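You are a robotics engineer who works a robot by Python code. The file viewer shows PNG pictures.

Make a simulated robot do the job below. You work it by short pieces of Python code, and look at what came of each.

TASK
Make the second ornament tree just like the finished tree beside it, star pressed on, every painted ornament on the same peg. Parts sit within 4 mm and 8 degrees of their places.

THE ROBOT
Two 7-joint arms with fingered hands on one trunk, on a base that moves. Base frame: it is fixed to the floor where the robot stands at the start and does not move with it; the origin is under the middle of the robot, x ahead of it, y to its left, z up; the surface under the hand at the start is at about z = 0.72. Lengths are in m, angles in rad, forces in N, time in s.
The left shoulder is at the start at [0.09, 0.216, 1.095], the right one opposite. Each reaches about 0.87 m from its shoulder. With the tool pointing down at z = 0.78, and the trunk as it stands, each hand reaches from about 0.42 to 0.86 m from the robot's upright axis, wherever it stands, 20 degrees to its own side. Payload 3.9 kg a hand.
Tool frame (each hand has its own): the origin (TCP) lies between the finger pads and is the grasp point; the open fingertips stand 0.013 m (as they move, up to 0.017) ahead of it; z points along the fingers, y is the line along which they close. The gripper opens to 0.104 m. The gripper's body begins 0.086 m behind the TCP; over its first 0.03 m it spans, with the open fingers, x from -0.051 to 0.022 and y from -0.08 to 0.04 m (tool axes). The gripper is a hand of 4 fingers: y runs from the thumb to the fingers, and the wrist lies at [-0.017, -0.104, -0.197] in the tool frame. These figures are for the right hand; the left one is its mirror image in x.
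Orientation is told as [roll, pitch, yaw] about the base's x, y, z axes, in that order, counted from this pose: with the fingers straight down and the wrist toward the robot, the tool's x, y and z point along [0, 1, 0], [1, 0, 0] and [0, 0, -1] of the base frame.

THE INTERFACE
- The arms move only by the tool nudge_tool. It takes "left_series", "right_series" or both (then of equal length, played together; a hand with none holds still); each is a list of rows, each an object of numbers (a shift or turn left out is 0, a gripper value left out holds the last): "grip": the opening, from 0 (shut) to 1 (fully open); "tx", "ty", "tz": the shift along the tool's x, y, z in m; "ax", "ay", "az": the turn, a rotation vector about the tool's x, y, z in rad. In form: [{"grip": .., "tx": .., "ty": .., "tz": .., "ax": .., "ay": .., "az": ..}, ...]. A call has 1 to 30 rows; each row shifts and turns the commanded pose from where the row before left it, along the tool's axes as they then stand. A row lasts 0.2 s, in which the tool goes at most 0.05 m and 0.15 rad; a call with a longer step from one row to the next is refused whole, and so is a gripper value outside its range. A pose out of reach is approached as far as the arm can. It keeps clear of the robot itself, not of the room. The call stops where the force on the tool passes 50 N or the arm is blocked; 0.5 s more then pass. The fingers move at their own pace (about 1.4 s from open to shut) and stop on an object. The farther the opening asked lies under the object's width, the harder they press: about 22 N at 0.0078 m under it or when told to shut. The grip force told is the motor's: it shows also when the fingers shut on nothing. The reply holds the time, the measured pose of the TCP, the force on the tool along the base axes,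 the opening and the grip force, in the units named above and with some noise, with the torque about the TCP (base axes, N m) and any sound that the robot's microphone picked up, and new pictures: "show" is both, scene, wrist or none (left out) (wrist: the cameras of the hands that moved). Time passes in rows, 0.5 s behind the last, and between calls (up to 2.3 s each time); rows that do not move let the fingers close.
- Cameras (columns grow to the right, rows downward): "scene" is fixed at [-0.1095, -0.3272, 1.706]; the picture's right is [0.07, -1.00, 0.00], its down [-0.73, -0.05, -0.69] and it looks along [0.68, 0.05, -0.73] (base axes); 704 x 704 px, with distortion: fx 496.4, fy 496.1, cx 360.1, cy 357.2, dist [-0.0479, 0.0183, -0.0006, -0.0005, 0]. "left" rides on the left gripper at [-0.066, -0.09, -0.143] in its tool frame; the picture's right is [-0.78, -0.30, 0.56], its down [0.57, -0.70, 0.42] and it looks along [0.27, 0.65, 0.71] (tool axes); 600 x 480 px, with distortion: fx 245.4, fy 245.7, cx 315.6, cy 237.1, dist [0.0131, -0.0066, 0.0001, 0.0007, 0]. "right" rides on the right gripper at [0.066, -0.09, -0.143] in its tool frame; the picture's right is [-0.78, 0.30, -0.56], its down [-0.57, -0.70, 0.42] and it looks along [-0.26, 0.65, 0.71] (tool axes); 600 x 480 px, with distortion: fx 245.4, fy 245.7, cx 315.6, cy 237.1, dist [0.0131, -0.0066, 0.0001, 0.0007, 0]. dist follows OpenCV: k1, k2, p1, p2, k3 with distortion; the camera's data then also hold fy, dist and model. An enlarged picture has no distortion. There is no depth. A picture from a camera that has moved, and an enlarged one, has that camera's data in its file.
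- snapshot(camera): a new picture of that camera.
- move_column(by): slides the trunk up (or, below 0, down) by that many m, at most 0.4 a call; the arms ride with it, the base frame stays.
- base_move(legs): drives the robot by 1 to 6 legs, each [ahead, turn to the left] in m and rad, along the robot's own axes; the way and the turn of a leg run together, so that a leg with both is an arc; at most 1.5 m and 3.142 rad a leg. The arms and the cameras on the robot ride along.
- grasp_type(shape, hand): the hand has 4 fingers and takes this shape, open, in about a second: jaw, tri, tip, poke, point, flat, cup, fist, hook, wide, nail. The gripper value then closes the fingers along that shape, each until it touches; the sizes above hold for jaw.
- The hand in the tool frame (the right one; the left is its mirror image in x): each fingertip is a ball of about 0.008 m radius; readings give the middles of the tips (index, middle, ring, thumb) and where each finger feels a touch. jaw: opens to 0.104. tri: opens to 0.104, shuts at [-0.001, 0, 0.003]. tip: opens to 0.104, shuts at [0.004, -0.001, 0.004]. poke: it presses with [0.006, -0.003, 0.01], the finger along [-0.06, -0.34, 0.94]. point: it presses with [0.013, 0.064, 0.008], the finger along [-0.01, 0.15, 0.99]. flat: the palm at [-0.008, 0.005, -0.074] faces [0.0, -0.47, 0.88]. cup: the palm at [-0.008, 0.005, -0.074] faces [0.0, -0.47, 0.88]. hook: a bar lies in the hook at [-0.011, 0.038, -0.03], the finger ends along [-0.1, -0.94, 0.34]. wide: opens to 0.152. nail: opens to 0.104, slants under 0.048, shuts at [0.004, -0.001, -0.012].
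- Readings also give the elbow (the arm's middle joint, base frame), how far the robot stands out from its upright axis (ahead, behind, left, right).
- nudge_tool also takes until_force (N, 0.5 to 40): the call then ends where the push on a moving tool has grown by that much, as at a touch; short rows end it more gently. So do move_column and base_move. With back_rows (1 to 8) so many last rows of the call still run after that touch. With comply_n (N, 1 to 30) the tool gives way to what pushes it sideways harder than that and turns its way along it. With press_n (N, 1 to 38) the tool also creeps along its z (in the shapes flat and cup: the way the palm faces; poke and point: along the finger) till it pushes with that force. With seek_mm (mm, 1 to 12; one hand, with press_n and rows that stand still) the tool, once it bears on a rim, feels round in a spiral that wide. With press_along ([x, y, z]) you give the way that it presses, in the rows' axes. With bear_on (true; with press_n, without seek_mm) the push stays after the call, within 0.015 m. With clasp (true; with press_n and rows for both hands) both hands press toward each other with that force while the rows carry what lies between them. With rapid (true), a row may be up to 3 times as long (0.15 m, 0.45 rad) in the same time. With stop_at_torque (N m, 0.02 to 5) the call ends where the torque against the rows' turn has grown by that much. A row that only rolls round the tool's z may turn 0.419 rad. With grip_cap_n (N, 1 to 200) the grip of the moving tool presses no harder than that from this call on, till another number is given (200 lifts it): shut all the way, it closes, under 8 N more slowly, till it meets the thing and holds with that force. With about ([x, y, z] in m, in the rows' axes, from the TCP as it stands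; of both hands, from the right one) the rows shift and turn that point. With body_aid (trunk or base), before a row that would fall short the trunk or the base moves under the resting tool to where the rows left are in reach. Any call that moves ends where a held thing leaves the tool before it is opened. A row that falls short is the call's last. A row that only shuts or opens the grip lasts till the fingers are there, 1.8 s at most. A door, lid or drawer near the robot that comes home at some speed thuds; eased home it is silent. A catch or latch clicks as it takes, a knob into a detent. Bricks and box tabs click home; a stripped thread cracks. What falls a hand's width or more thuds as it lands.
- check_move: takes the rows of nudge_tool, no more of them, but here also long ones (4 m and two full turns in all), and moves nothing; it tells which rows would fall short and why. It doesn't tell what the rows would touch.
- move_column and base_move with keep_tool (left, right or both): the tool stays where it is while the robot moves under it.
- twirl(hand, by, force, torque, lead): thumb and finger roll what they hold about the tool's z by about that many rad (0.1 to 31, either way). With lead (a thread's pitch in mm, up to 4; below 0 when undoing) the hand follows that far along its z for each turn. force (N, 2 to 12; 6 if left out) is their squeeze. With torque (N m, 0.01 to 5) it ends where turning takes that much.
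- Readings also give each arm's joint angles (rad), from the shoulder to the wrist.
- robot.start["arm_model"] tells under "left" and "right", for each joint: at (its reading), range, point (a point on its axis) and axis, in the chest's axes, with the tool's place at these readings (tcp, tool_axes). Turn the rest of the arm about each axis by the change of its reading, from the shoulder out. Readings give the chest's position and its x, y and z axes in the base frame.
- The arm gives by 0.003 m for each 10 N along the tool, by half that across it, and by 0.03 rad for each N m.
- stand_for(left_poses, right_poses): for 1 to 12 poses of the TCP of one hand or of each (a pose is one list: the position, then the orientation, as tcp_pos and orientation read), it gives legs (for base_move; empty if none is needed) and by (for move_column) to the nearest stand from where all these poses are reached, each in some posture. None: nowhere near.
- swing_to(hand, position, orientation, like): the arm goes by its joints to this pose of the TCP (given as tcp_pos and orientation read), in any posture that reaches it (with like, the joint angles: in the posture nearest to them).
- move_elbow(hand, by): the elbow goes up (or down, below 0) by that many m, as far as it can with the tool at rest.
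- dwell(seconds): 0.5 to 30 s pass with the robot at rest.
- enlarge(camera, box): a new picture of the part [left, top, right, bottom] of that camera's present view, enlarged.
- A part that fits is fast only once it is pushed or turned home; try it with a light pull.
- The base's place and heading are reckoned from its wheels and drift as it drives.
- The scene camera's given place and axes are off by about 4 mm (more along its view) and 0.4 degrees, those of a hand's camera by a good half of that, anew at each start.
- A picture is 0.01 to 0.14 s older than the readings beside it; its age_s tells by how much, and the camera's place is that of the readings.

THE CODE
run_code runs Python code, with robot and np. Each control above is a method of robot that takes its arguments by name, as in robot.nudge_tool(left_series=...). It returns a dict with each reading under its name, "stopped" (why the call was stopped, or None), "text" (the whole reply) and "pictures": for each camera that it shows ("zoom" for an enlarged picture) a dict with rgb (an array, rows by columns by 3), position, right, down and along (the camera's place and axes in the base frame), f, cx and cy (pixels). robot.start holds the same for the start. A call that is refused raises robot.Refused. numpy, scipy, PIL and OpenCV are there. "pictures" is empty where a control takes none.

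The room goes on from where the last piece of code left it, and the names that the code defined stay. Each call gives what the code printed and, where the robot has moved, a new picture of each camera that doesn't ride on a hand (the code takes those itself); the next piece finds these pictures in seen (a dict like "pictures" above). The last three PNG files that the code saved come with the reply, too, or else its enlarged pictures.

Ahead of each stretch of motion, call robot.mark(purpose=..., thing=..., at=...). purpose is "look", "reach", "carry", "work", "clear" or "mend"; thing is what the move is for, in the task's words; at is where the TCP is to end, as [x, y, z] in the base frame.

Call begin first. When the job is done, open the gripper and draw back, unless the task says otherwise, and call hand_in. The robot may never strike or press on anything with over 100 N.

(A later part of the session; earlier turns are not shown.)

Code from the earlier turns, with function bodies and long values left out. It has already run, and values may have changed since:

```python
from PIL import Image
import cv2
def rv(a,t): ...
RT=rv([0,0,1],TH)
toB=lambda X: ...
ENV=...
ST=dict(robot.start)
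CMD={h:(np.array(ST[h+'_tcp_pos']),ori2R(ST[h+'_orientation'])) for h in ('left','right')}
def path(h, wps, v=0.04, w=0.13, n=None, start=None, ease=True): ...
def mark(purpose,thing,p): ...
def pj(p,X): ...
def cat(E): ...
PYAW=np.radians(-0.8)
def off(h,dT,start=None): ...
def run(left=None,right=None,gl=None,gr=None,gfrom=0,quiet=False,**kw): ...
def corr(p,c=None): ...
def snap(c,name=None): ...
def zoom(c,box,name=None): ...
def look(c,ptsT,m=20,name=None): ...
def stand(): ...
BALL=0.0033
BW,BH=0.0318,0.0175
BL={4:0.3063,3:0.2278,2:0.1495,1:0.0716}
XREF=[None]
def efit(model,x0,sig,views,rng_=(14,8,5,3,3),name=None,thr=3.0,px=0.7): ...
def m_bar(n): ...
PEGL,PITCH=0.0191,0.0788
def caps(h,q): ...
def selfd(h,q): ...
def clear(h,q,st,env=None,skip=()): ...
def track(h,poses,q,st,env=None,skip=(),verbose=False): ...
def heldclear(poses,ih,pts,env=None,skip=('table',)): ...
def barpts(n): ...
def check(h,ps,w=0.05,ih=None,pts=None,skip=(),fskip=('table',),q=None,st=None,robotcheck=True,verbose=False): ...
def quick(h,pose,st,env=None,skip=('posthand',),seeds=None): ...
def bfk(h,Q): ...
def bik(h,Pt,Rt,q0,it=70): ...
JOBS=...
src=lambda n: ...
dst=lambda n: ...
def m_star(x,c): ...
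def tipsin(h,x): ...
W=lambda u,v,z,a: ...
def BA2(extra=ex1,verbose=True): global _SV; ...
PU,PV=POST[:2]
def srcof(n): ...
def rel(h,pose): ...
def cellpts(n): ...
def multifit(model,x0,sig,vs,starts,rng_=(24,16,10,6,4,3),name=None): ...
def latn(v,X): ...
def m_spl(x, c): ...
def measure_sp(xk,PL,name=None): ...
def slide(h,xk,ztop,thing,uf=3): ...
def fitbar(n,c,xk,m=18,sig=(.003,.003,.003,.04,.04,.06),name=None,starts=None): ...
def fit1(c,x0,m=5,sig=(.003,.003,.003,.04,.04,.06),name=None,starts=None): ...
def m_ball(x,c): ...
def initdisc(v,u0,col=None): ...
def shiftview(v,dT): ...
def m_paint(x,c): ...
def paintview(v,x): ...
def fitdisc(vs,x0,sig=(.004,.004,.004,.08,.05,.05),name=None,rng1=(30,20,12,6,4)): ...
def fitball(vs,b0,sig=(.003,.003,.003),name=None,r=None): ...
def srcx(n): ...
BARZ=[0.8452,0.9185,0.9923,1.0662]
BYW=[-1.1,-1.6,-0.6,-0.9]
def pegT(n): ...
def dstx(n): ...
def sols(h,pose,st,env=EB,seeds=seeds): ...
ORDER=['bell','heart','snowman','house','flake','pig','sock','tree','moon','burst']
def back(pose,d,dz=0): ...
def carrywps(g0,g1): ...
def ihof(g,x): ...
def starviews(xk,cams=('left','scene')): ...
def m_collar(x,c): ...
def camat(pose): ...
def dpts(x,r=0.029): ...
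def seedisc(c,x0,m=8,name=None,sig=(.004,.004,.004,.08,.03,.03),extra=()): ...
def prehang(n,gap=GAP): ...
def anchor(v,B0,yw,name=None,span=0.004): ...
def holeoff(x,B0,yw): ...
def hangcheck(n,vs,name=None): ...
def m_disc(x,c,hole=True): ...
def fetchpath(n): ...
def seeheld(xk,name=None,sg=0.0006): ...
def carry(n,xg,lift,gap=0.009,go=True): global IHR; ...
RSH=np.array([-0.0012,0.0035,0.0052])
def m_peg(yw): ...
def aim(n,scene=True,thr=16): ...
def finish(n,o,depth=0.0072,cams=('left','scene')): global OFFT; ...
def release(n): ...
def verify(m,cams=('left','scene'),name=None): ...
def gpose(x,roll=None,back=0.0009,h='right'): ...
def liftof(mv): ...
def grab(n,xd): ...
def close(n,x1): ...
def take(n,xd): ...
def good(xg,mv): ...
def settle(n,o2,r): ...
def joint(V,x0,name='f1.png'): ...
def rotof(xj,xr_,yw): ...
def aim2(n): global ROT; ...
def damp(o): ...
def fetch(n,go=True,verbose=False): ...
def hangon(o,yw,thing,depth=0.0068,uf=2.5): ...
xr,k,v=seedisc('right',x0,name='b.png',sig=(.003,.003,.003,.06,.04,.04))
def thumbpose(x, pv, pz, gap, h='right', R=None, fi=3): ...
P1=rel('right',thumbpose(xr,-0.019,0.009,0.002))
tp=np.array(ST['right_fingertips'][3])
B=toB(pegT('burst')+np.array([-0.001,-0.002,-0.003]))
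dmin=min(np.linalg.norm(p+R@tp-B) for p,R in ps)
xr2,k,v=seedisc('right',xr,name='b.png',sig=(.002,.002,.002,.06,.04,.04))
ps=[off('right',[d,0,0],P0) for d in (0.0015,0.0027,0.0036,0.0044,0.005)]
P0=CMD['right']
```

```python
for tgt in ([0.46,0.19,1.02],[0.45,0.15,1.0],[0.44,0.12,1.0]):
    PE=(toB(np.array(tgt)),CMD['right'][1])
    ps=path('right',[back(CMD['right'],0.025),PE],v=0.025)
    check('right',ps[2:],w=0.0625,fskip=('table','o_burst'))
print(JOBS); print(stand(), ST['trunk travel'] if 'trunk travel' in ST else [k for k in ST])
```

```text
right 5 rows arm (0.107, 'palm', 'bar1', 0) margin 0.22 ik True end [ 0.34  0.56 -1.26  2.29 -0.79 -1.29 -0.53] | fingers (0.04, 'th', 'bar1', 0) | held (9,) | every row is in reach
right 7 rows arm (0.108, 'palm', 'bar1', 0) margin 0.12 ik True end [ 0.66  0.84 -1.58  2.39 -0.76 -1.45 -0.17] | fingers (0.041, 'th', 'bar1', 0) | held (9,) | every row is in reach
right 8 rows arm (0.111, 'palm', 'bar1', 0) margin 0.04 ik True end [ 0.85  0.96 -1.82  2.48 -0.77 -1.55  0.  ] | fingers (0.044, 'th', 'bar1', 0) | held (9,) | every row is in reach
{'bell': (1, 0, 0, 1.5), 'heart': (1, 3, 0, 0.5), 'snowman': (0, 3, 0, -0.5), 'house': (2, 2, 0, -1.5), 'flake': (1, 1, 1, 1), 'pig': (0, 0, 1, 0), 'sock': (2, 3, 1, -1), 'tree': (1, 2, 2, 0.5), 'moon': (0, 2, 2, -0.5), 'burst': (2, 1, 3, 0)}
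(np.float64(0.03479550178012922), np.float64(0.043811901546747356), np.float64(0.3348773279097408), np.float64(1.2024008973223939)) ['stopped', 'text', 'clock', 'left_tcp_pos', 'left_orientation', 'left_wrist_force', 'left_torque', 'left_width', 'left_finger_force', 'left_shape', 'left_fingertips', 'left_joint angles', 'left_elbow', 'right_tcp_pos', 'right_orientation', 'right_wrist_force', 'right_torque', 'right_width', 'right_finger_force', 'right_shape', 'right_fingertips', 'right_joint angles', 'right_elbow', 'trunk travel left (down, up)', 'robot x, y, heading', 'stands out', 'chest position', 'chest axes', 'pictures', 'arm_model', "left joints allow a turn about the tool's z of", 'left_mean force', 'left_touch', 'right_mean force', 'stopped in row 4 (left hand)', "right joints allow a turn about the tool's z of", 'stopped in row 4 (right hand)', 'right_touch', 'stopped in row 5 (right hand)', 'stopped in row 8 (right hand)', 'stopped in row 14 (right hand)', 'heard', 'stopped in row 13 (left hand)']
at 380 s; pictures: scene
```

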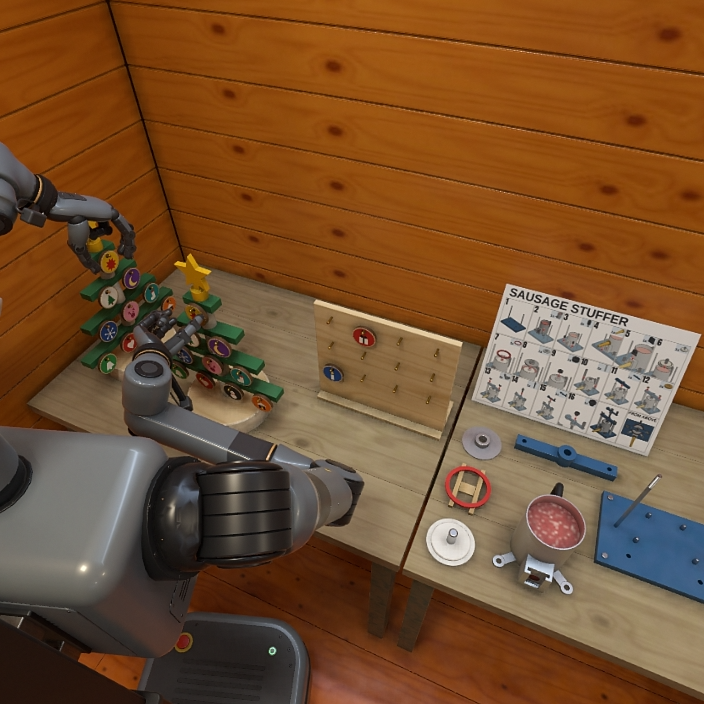

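```python
PE=(toB(np.array([0.46,0.20,1.02])),CMD['right'][1])
ps=path('right',[back(CMD['right'],0.025),PE],v=0.025)
mark('clear','burst ornament',PE[0]); r=run(right=ps)
snap('right','r.png'); 
RES={}
for m in ORDER:
    try: RES[m]=verify(m,cams=('left',))
    except Exception as e: print(m,e)
look('left',[[0.555,0.2442+a,z] for a in(-0.13,0.13) for z in(0.78,0.85)]+[[0.58,0.2442,1.16]],6,'l.png')
```

```text
right T [0.4593 0.2005 1.0187] err mm [-0.7  0.5 -1.3] rot deg [-0.29 -0.23  0.36] F [ 0.3 -0.3 -0.8] w 0.0625 gf 0.1 q [ 0.33  0.51 -1.25  2.26 -0.8  -1.28 -0.57] chest z 1.2019
bell off place mm [ 0.8 -0.1 -1.1] deg [-1.2 -0.2 -0.2] (122, 159)
   dist 1.3 mm, angle 1.2
heart off place mm [ 2.1  0.9 -1.2] deg [ 3.2 -1.9 -3.6] (122, 158)
   dist 2.5 mm, angle 5.2
snowman off place mm [ 0.7 -1.1 -1.1] deg [-3.3 -0.8  1.3] (108, 150)
   dist 1.7 mm, angle 3.6
house off place mm [ 0.5 -1.  -0.9] deg [-1.3 -0.6  1.4] (121, 159)
   dist 1.4 mm, angle 2.0
flake off place mm [-0.6  1.  -0.6] deg [ 4.  -0.9 -1.2] (144, 161)
   dist 1.3 mm, angle 4.2
pig off place mm [ 0.8 -0.1 -0.8] deg [ 0.2 -0.1  1. ] (136, 151)
   dist 1.1 mm, angle 1.0
sock off place mm [-0.2  0.5 -1.1] deg [ 3.3 -0.2  0.5] (150, 160)
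   dist 1.2 mm, angle 3.4
tree off place mm [-0.6  0.2 -0.2] deg [-0.1 -0.1  0. ] (159, 161)
   dist 0.7 mm, angle 0.2
moon off place mm [-1.8 -0.1 -1.2] deg [1.1 0.3 2.9] (152, 162)
   dist 2.2 mm, angle 3.2
burst off place mm [ 0.4 -0.3 -0.2] deg [ 1.  -0.3 -1.8] (157, 161)
   dist 0.5 mm, angle 2.1
at 382 s; pictures: scene, r.png, l.png
```

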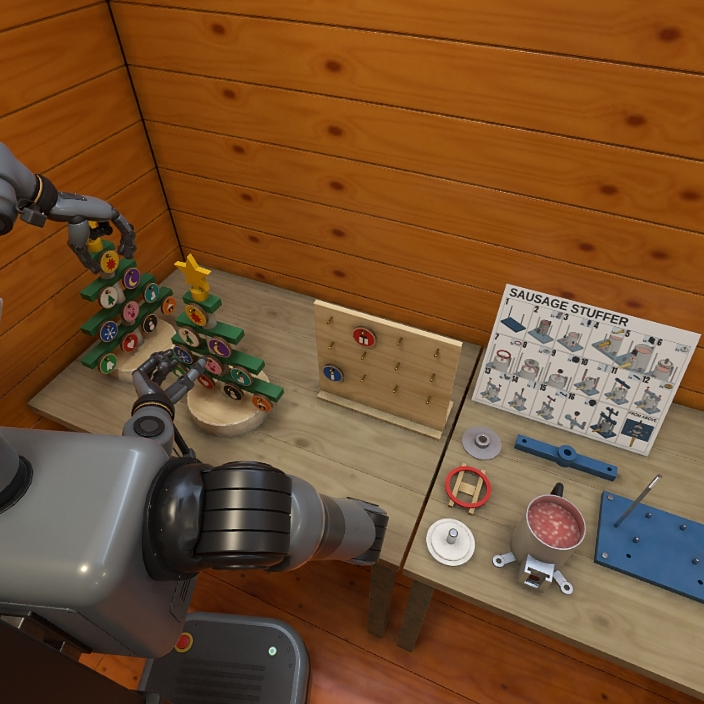

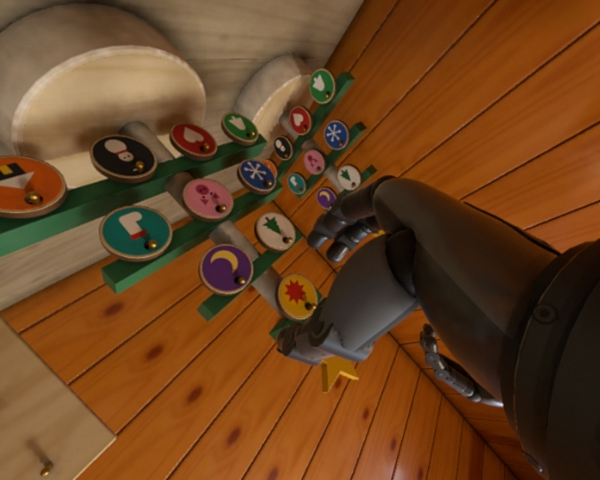

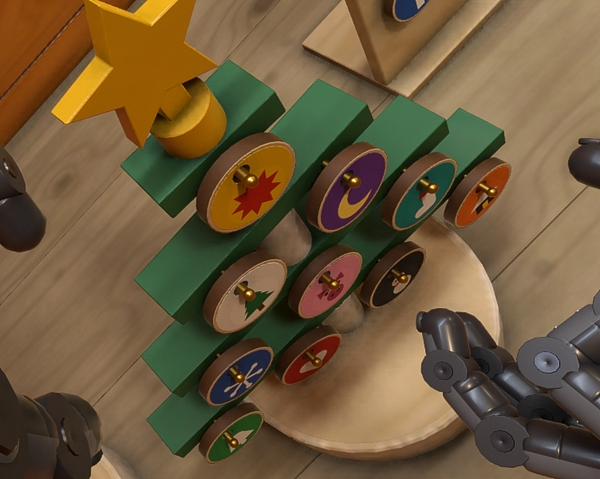

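```python
for m in ORDER:
    try: RES[m]=verify(m,cams=('left','right'))
    except Exception as e: print(m,e)
z1=zoom('scene',[60,215,300,455],'a.png')
z2=zoom('right',[255,55,395,225],'b.png')
z3=zoom('right',[0,80,350,360],'c.png')
```

```text
bell off place mm [ 0.8 -0.1 -1.2] deg [-1.3 -0.3 -0.2] (140, 188)
   dist 1.5 mm, angle 1.3
heart off place mm [ 2.3  0.7 -2. ] deg [ 3.  -1.6 -3.3] (217, 298)
   dist 3.1 mm, angle 4.7
snowman off place mm [ 0.5  0.2 -1.3] deg [-4.  -0.3  2.2] (194, 269)
   dist 1.4 mm, angle 4.5
house off place mm [-0.1 -0.5  0.6] deg [-1.4 -0.2  1.4] (232, 280)
   dist 0.8 mm, angle 2.0
flake off place mm [-1.   0.8  0.5] deg [ 3.6 -0.8 -0.8] (239, 304)
   dist 1.4 mm, angle 3.8
pig off place mm [0.3 0.  0.4] deg [0.  0.  1.3] (271, 309)
   dist 0.5 mm, angle 1.3
sock off place mm [-0.8  0.9  0.4] deg [ 2.8 -0.3  0.6] (268, 307)
   dist 1.2 mm, angle 2.9
tree off place mm [-0.9  0.2  0.5] deg [-0.4 -0.2  0.4] (232, 299)
   dist 1.0 mm, angle 0.6
moon off place mm [-2.6  0.2  0.5] deg [0.6 0.1 3.1] (251, 315)
   dist 2.7 mm, angle 3.1
burst off place mm [ 0.1 -0.2  0.2] deg [ 0.9 -0.4 -1.7] (256, 310)
   dist 0.4 mm, angle 1.9
at 382 s; pictures: a.png, b.png, c.png
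```

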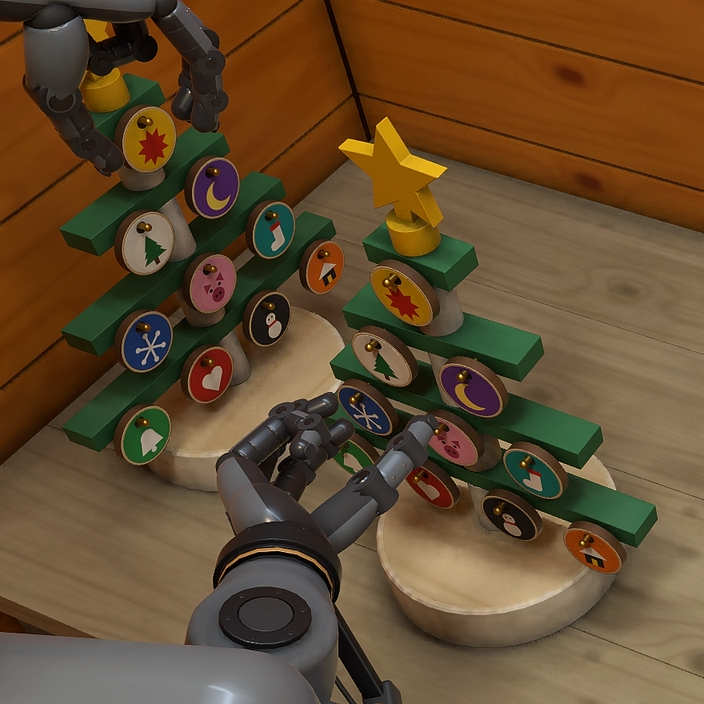

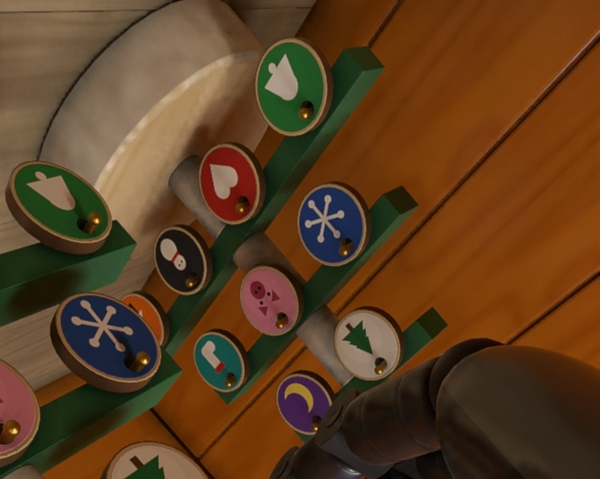

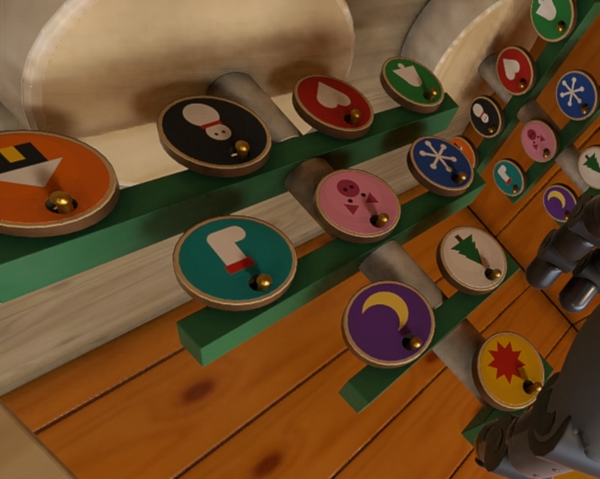

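```python
import os,glob
print(os.getcwd()); fs=sorted(glob.glob('*.png'),key=os.path.getmtime); print(len(fs)); print([f for f in fs if not f[0].isdigit()]); print(fs[:30])
for k in ('post','base','m1','m2','m3','m4','star'): print(k,np.round(np.array(ENV[k],float),4).tolist())
import types
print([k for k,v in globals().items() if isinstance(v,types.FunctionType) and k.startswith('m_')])
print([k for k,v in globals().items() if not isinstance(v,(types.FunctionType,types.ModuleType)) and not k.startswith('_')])
```

```text
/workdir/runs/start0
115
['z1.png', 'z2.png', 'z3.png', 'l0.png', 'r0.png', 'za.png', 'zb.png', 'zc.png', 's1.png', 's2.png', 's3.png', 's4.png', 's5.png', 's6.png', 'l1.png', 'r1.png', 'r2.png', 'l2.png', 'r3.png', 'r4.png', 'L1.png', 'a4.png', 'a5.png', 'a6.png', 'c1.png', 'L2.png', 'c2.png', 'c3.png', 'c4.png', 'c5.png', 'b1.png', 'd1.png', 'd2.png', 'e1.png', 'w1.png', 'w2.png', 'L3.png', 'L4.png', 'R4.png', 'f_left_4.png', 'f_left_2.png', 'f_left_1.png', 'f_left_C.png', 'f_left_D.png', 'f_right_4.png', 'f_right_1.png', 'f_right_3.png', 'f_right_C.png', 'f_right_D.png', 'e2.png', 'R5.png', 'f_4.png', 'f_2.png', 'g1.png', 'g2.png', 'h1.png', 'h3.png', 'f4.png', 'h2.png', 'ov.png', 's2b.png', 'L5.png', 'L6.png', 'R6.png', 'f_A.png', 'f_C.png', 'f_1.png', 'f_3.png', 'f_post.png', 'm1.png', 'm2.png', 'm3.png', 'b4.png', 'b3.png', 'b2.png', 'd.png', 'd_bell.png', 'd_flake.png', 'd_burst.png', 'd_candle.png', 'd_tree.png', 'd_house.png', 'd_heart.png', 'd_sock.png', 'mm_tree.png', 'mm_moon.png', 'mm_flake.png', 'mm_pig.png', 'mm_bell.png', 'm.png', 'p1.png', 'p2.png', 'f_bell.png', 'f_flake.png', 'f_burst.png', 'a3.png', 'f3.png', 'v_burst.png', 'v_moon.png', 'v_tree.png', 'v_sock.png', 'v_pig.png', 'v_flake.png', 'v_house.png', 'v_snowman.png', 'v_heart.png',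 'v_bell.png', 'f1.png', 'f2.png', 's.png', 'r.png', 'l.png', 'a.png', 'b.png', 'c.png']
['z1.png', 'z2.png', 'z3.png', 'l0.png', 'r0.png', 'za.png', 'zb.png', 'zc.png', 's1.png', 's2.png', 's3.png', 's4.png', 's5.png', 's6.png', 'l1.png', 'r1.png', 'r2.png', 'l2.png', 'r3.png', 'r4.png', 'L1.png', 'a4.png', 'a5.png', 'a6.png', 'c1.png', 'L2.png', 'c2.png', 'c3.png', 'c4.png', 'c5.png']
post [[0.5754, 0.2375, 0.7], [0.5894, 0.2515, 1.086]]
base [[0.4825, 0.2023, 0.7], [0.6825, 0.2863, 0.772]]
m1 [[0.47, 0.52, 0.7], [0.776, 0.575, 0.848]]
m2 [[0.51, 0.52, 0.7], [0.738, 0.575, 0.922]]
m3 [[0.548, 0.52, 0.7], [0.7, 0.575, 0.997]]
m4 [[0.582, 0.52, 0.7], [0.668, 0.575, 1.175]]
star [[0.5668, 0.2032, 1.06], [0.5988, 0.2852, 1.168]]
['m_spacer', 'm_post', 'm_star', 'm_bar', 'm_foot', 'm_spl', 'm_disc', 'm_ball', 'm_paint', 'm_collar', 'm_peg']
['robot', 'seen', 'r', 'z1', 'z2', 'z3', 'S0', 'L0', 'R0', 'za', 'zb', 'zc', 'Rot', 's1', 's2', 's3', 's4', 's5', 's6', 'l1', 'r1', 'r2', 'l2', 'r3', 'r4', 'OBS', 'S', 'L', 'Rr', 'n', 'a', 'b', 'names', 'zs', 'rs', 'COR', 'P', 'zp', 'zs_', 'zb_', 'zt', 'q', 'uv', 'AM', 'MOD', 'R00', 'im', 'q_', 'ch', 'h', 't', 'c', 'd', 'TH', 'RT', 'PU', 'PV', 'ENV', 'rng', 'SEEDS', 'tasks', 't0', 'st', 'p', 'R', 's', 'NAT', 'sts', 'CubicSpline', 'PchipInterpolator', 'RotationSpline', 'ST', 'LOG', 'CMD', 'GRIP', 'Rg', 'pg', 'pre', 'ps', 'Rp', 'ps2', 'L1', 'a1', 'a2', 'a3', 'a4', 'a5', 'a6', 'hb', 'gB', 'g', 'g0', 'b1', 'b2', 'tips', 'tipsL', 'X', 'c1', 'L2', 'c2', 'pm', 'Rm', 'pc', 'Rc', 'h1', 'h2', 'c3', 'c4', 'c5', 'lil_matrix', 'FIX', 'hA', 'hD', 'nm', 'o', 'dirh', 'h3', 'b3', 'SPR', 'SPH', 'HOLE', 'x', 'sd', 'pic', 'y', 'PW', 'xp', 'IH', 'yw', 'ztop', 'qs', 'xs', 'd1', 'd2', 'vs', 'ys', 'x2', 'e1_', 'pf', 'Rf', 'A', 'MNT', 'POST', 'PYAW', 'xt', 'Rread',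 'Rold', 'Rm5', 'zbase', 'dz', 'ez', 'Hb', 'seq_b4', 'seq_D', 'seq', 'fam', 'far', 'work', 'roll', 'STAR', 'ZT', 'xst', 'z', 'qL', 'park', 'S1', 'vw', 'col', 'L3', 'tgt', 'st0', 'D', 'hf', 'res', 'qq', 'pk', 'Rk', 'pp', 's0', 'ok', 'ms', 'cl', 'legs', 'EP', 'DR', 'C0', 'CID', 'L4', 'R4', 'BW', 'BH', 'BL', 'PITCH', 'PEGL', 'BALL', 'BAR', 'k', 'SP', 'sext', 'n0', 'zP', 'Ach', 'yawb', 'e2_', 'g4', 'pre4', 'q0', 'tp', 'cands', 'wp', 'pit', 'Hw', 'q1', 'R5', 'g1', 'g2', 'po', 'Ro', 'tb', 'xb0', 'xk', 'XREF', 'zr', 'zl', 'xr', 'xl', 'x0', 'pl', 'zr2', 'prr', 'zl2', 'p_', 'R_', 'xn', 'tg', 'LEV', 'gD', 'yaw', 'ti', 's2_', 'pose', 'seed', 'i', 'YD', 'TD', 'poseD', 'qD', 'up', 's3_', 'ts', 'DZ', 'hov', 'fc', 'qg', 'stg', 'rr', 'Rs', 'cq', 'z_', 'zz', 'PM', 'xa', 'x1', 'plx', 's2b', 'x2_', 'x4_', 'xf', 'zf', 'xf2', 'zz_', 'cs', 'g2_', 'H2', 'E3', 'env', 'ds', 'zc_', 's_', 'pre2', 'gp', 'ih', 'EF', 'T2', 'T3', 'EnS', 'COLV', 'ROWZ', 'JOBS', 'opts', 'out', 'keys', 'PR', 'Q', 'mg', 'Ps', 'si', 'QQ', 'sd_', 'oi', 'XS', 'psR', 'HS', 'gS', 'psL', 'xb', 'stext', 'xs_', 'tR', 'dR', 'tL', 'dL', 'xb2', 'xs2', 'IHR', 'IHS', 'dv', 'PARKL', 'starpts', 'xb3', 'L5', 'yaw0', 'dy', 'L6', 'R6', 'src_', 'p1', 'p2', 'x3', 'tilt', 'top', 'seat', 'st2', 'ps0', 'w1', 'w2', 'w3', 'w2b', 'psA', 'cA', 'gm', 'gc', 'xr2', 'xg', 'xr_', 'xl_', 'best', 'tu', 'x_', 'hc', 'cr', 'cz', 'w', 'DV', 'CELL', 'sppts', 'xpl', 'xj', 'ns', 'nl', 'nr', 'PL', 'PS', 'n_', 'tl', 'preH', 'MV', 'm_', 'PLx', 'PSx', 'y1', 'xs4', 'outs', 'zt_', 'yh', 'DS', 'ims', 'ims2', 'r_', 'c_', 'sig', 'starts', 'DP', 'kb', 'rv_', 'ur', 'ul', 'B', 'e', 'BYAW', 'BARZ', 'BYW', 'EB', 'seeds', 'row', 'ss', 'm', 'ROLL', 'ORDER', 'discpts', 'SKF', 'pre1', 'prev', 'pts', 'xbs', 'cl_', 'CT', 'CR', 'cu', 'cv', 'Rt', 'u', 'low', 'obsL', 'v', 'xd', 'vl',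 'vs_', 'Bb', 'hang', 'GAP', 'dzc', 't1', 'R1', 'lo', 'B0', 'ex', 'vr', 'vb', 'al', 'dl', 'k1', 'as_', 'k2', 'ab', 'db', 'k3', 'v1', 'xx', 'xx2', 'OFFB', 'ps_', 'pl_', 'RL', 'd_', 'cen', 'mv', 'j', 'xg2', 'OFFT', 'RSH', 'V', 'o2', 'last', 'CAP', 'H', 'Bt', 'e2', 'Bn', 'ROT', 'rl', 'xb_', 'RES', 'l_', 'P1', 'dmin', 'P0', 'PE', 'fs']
at 382 s; pictures: none, as the robot has not moved
```

View /workdir/runs/start0/z1.png

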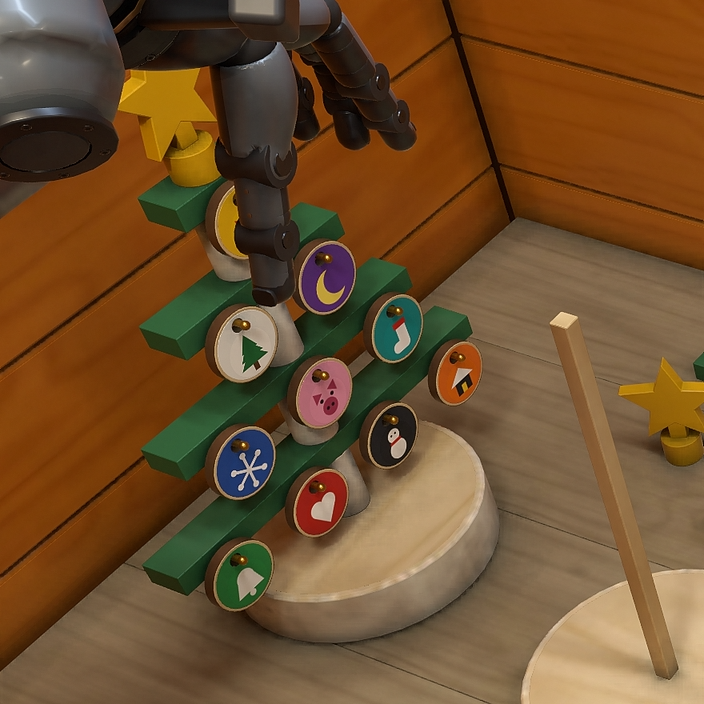

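View /workdir/runs/start0/f_post.png

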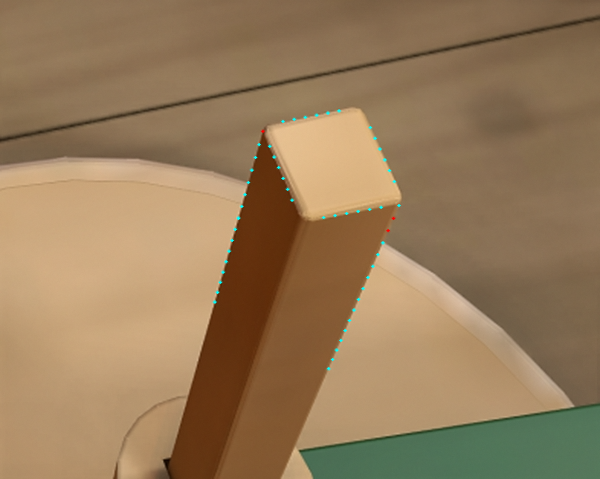

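```python
print(PITCH,PEGL,BALL,RSH)
MC=np.array([0.623,0.557]); 
def mball(n,MC=MC,yw=np.pi/2):
    k=JOBS[n][2]; return np.array([MC[0],MC[1],BARZ[k]-BH/2])+rv([0,0,1],yw)@np.array([-0.035,JOBS[n][3]*PITCH,0])
for c,nm in (('left','a.png'),('right','b.png'),('scene','c.png')):
    v=corr(look(c,[mball(n)+[a,0,b] for n in ORDER for a in(-.03,.03) for b in(-.05,.015)],3)); im=v['rgb'].copy()
    for n in ORDER:
        u=pj(v,toB(np.array([mball(n)])))[0]; cv2.circle(im,(int(u[0]),int(u[1])),3,(0,255,255),1)
    Image.fromarray(im).save(nm)
```

```text
0.0788 0.0191 0.0033 [-0.0012  0.0035  0.0052]
at 382 s; pictures: a.png, b.png, c.png
```

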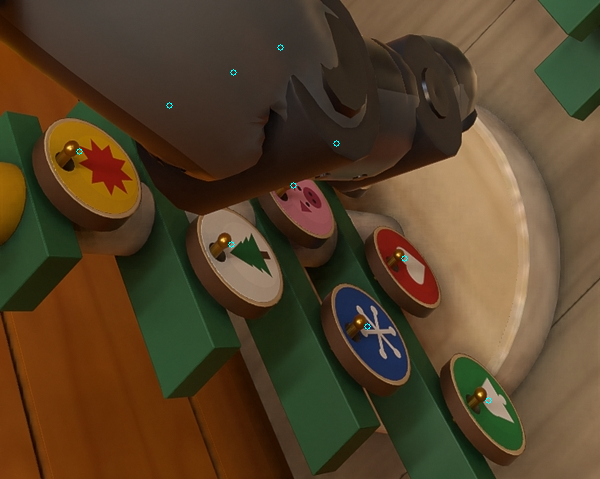

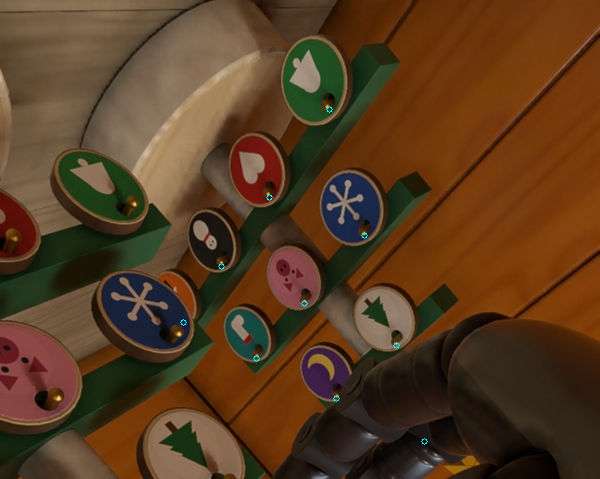

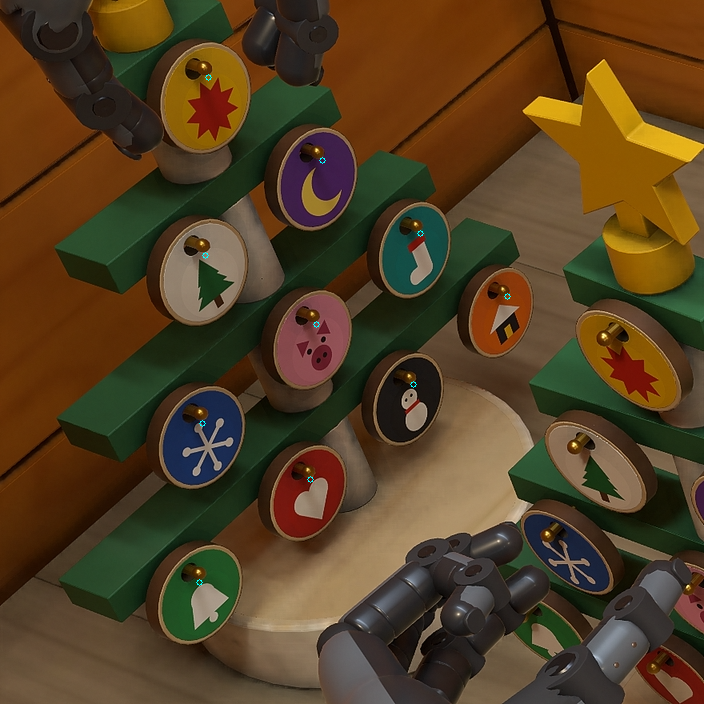

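```python
def pair(B0,yw,cams,xg=None,free=False,name=None,pre=None):
    R=rv([0,0,1],yw); x0=np.array([*(B0+R@[0.0077,0,-0.0195]),0,0,yw]) if xg is None else np.array(xg)
    ex=[B0+R@[0.02,0,0],B0+[0,0,0.010],B0+R@[0,0.012,0],B0+R@[0,-0.012,0]]; V=[]
    for c in cams:
        v=corr(look(c,dpts(x0,0.033)+ex,5))
        d=RT.T@(toB(x0[:3])-v['position']); d/=np.linalg.norm(d)
        x1,sd,k1=efit(m_paint,x0,(.003,.003,.003,1e-5,1e-5,1e-5),[paintview(v,x0)],rng_=(40,30,20,12,6,4))
        x2,sd,k2=efit(m_disc,x1,(.002,.002,.002,1e-5,1e-5,1e-5),[v],rng_=(5,4,3,3))
        V.append(shiftview(v,x0[:3]-x2[:3]))
    best=None
    for du in (0,-0.002,0.002):
        b,sd,k=efit(m_peg(yw),B0+R@[du,0,0],(.002,.002,.002),V,rng_=(8,6,4,3,3))
        if best is None or k[0]>best[1][0]: best=(b,k,sd)
    b=best[0]
    if name:
        efit(lambda x,c:cat([m_peg(yw)(x,c),m_disc(x0,c)]),b,(1e-6,)*3,V,rng_=(3,),name=name)
    return R.T@(x0[:3]-b),best[1],best[2]
MC2=np.array([0.623,0.562])
for n,cams in (('burst',('left','scene')),('tree',('left','scene','right')),('flake',('left','scene','right')),('heart',('left','scene','right')),('bell',('left','scene','right'))):
    o,k,sd=pair(mball(n,MC2),np.pi/2,cams,name={'tree':'a.png','flake':'b.png'}.get(n)); print('model',n,np.round(o*1000,1),k,np.round(sd*1000,2))
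for n in ('moon','heart','tree','burst','flake','bell'):
    x=RES[n][1].copy(); x[:3]=dstx(n)[:3]+[RES[n][0][0],0,0]
    cams=('left','right','scene') if n in('moon','tree','flake') else ('left','right') if n!='burst' else ('left','scene')
    o,k,sd=pair(pegT(n),dstx(n)[5],cams,xg=x,name={'moon':'c.png'}.get(n)); print('mine',n,np.round(o*1000,1),k,np.round(sd*1000,2))
```

```text
model burst [  7.2   0.  -19. ] (45, 61) [0.12 0.14 0.13]
Traceback (most recent call last):
  File "code59", line 8, in efit
    X,T=model(x,v['position']); u=pj(v,X); t=pj(v,X+1e-4*T)-u; t/=np.linalg.norm(t,axis=1)[:,None]+1e-12; nn=np.c_[-t[:,1],t[:,0]]
        ~~~~~^^^^^^^^^^^^^^^^^
  File "code226", line 16, in <lambda>
    efit(lambda x,c:cat([m_peg(yw)(x,c),m_disc(x0,c)]),b,(1e-6,)*3,V,rng_=(3,),name=name)
                                        ~~~~~~^^^^^^
  File "code182", line 3, in m_disc
    pr_,Rr_=pose6(x if XREF[0] is None else XREF[0]); cl=Rr_.T@(c-pr_); E=[arc(p+o*e1,e2,e3,Ro,0,2*np.pi,56),arc(p,e2,e3,Rp,0,2*np.pi,56)]
            ~~~~~^^^^^^^^^^^^^^^^^^^^^^^^^^^^^^^^^^^
  File "code26", line 45, in pose6
    def pose6(x): return toB(x[:3]),RT@expR([x[3],x[4],0])@rv([0,0,1],x[5])   # table-frame position, tilts about u,v, yaw
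                                             ~^^^
IndexError: index 3 is out of bounds for axis 0 with size 3
at 382 s; pictures: 1373_zoom.png, 1375_zoom.png, 1377_zoom.png
```

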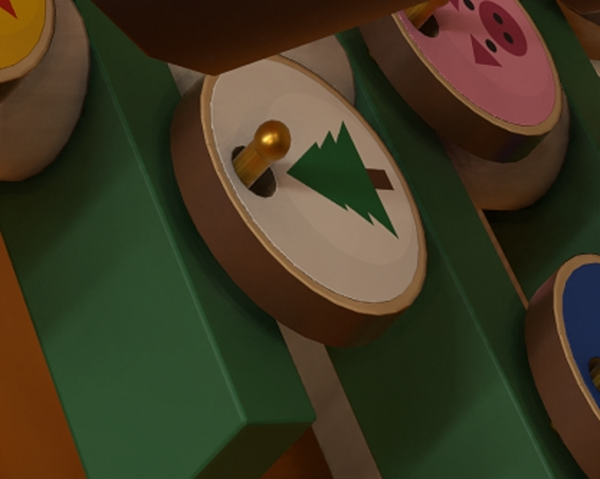

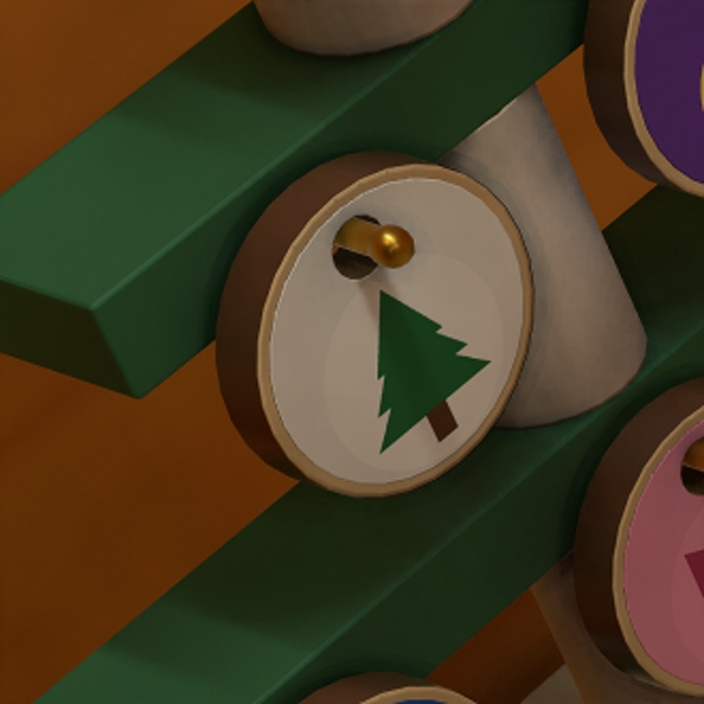

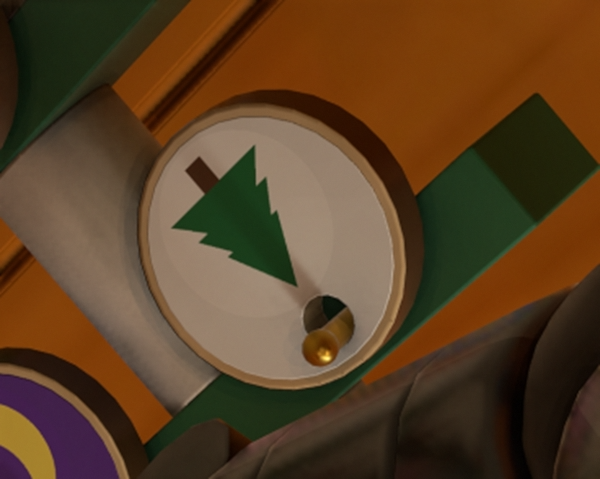

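```python
XREF[0]=None
def pair(B0,yw,cams,xg=None,name=None):
    R=rv([0,0,1],yw); x0=np.array([*(B0+R@[0.0077,0,-0.0195]),0,0,yw]) if xg is None else np.array(xg)
    ex=[B0+R@[0.02,0,0],B0+[0,0,0.010],B0+R@[0,0.012,0],B0+R@[0,-0.012,0]]; V=[]
    for c in cams:
        v=corr(look(c,dpts(x0,0.033)+ex,5))
        x1,sd,k1=efit(m_paint,x0,(.003,.003,.003,1e-5,1e-5,1e-5),[paintview(v,x0)],rng_=(40,30,20,12,6,4))
        x2,sd,k2=efit(m_disc,x1,(.002,.002,.002,1e-5,1e-5,1e-5),[v],rng_=(5,4,3,3))
        V.append(shiftview(v,x0[:3]-x2[:3]))
    best=None
    for du in (0,-0.002,0.002):
        b,sd,k=efit(m_peg(yw),B0+R@[du,0,0],(.002,.002,.002),V,rng_=(8,6,4,3,3))
        if best is None or k[0]>best[1][0]: best=(b,k,sd)
    b=best[0]
    if name:
        outs=[]
        for v in V:
            im=v['rgb'].copy()
            for a in pj(v,cat([m_peg(yw)(b,v['position']),m_disc(x0,v['position'])])[0]): cv2.circle(im,(int(round(a[0]*8)),int(round(a[1]*8))),10,(0,255,255),-1,cv2.LINE_AA,3)
            outs.append(im)
        H=max(o.shape[0] for o in outs); Image.fromarray(np.concatenate([np.pad(o,((0,H-o.shape[0]),(0,0),(0,0))) for o in outs],1)).save(name)
    return R.T@(x0[:3]-b),best[1],best[2]
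for n,cams in (('burst',('left','scene')),('tree',('left','scene','right')),('flake',('left','scene','right')),('heart',('left','scene','right')),('bell',('left','scene','right'))):
    o,k,sd=pair(mball(n,MC2),np.pi/2,cams,name={'tree':'a.png'}.get(n)); print('model',n,np.round(o*1000,1),k,np.round(sd*1000,2))
for n in ('moon','heart','tree','burst','flake','bell'):
    x=RES[n][1].copy(); x[:3]=dstx(n)[:3]+[RES[n][0][0],0,0]
    cams=('left','right','scene') if n in('moon','tree','flake') else ('left','right') if n!='burst' else ('left','scene')
    o,k,sd=pair(pegT(n),dstx(n)[5],cams,xg=x,name={'moon':'c.png','heart':'b.png'}.get(n)); print('mine',n,np.round(o*1000,1),k,np.round(sd*1000,2))
```

```text
model burst [  7.2   0.1 -19. ] (45, 62) [0.12 0.14 0.13]
model tree [  7.2   0.1 -19. ] (65, 93) [0.04 0.05 0.04]
model flake [  7.3   0.  -19. ] (72, 90) [0.04 0.06 0.05]
model heart [  7.2   0.1 -19. ] (68, 90) [0.04 0.06 0.05]
model bell [  7.3   0.1 -19. ] (75, 92) [0.03 0.06 0.05]
mine moon [  5.1   0.3 -19. ] (74, 82) [0.03 0.02 0.03]
mine heart [  9.2   1.1 -19.1] (38, 52) [0.04 0.03 0.04]
mine tree [  6.8   0.2 -19. ] (64, 79) [0.03 0.02 0.03]
mine burst [  7.7  -0.2 -19.1] (53, 56) [0.03 0.02 0.04]
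mine flake [  6.8   0.9 -19.1] (70, 82) [0.03 0.03 0.03]
mine bell [  7.8  -0.4 -19.1] (44, 56) [0.04 0.04 0.04]
at 382 s; pictures: a.png, c.png, b.png
```

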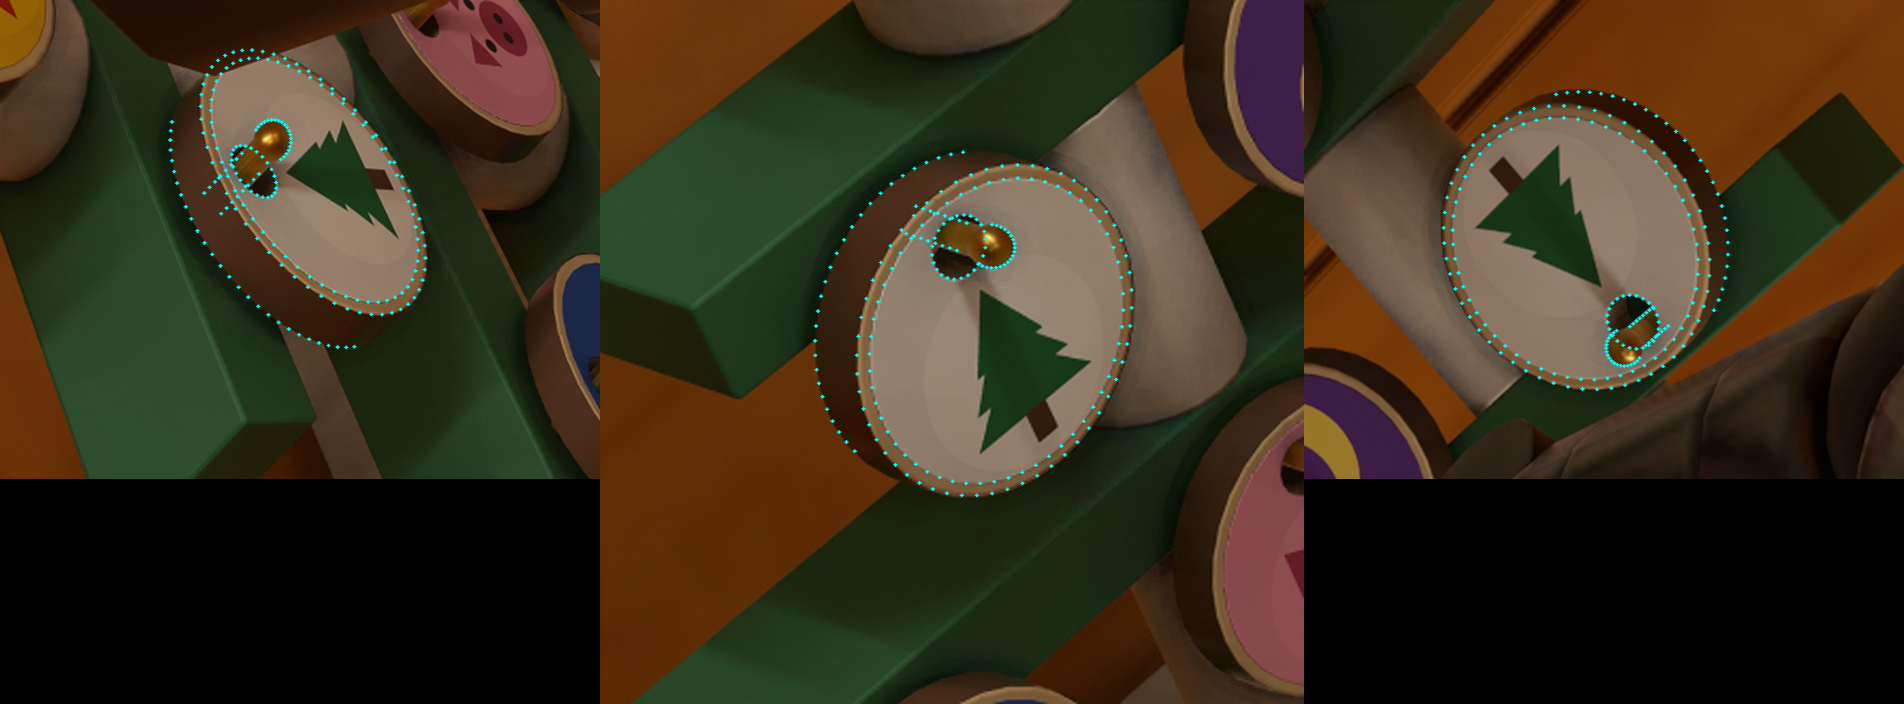

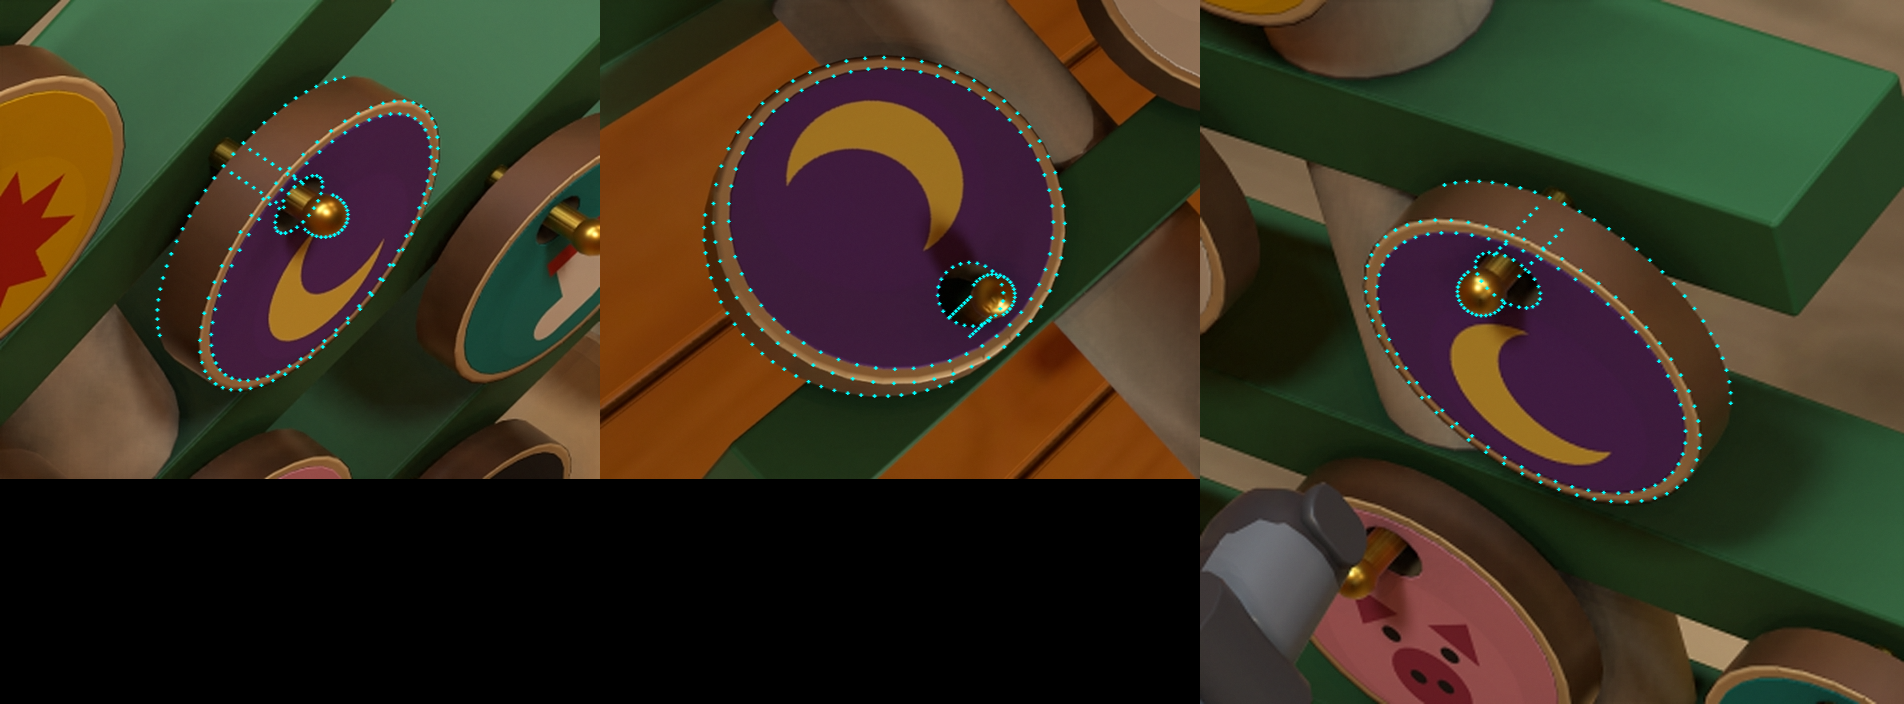

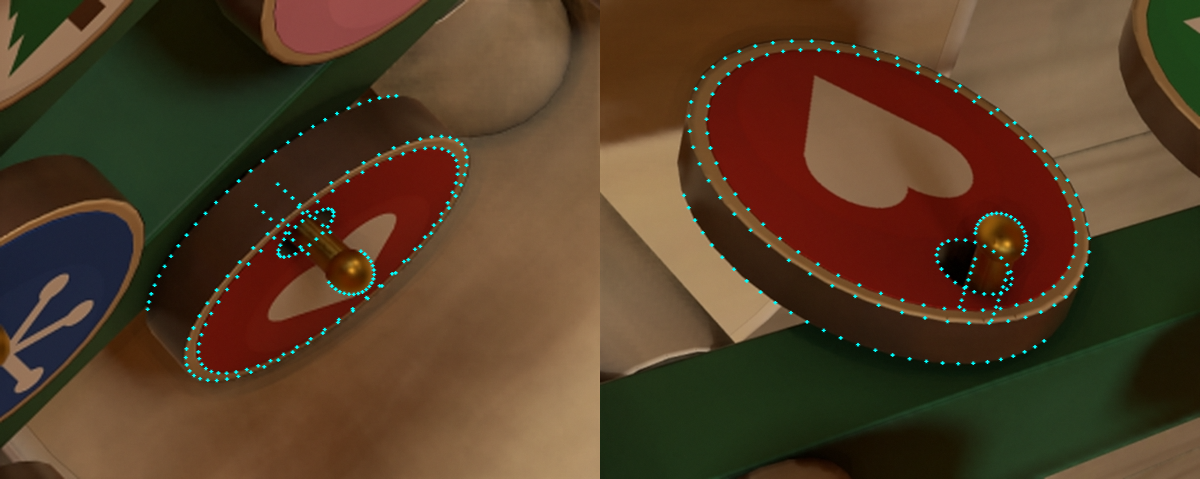

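```python
NOM=np.array([0.00725,0.00005,-0.019])
for n in ('snowman','house','pig','sock'):
    x=RES[n][1].copy(); x[:3]=dstx(n)[:3]+[RES[n][0][0],0,0]
    cams=('left','right','scene') if n!='pig' else ('left','right')
    o,k,sd=pair(pegT(n),dstx(n)[5],cams,xg=x); print('mine',n,np.round((o-NOM)*1000,1),k)
# bars and star, in one left view and one scene view
for c in ('left','scene'):
    out=[]
    for k_,nb in enumerate((4,3,2,1)):
        x0=np.array([PU,PV,BARZ[k_],0,0,np.radians(BYW[k_])]); L_=BL[nb]/2
        v=corr(look(c,[[PU+a,PV+b,BARZ[k_]+z] for a in(-.036,.017) for b in(-L_,L_) for z in(0,-BH)],8))
        x,sd,k=efit(m_bar(nb),x0,(.003,.003,.0003,.004,.004,.02),[v],rng_=(12,8,5,3,3)); print(c,'bar',nb,np.round((x[:3]-x0[:3])*1000,1),np.degrees(x[3:]).round(1),k)
    x0=np.array([PU,PV,BARZ[3],0,0,PYAW]); v=corr(look(c,[[PU+a,PV+b,BARZ[3]+z] for a in(-.02,.02) for b in(-.045,.045) for z in(-0.02,0.105)],8))
    x,sd,k=efit(m_star,x0,(.003,.003,.0003,.03,.03,.08),[v],rng_=(20,12,8,5,3,3),name='a.png' if c=='left' else 'b.png'); print(c,'star',np.round((x[:3]-x0[:3])*1000,1),np.degrees(x[3:]).round(1),k)
zA=look('scene',[[PU+a,PV+b,BARZ[3]+z] for a in(-.03,.03) for b in(-.035,.035) for z in(-0.015,0.035)],2)
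zB=look('scene',[[MC2[0]+a,MC2[1]+b,BARZ[3]+z] for a in(-.035,.035) for b in(-.03,.03) for z in(-0.015,0.035)],2)
H=max(zA['rgb'].shape[0],zB['rgb'].shape[0]); Image.fromarray(np.concatenate([np.pad(o['rgb'],((0,H-o['rgb'].shape[0]),(0,0),(0,0))) for o in (zB,zA)],1)).save('c.png')
```

```text
mine snowman [ 0.9 -0.8 -0.1] (63, 85)
mine house [ 0.5 -0.5  0.1] (59, 77)
mine pig [ 0.8  0.  -0.1] (44, 57)
mine sock [-0.2  0.9 -0.1] (69, 86)
left bar 4 [ 0.7 -1.  -0.4] [ 0.3 -0.4 -0.9] (156, 205)
left bar 3 [ 0.5 -1.3 -0. ] [-0.1 -0.2 -1.1] (107, 138)
left bar 2 [-0.2 -0.6  0.5] [-0.1 -0.3  1. ] (100, 113)
left bar 1 [ 0.1 -0.9  0.5] [-0.1 -0.5 -3.7] (74, 78)
left star [ 1.4 -1.5  0.1] [-0.3  0.1 -0.4] (144, 149)
scene bar 4 [ 0.7  1.5 -0.1] [-0.2 -0.3 -1.3] (128, 164)
scene bar 3 [ 0.8  1.2 -0.1] [ 0.1 -0.2 -1.1] (134, 158)
scene bar 2 [0.2 1.7 0.1] [ 0.1 -0.5  1.1] (110, 121)
scene bar 1 [ 0.9  1.5 -0.1] [ 0.2 -0.5 -3.5] (68, 81)
scene star [ 2.4  3.  -0.3] [ 0.1 -0.2 -0.3] (135, 145)
at 382 s; pictures: a.png, b.png, c.png
```

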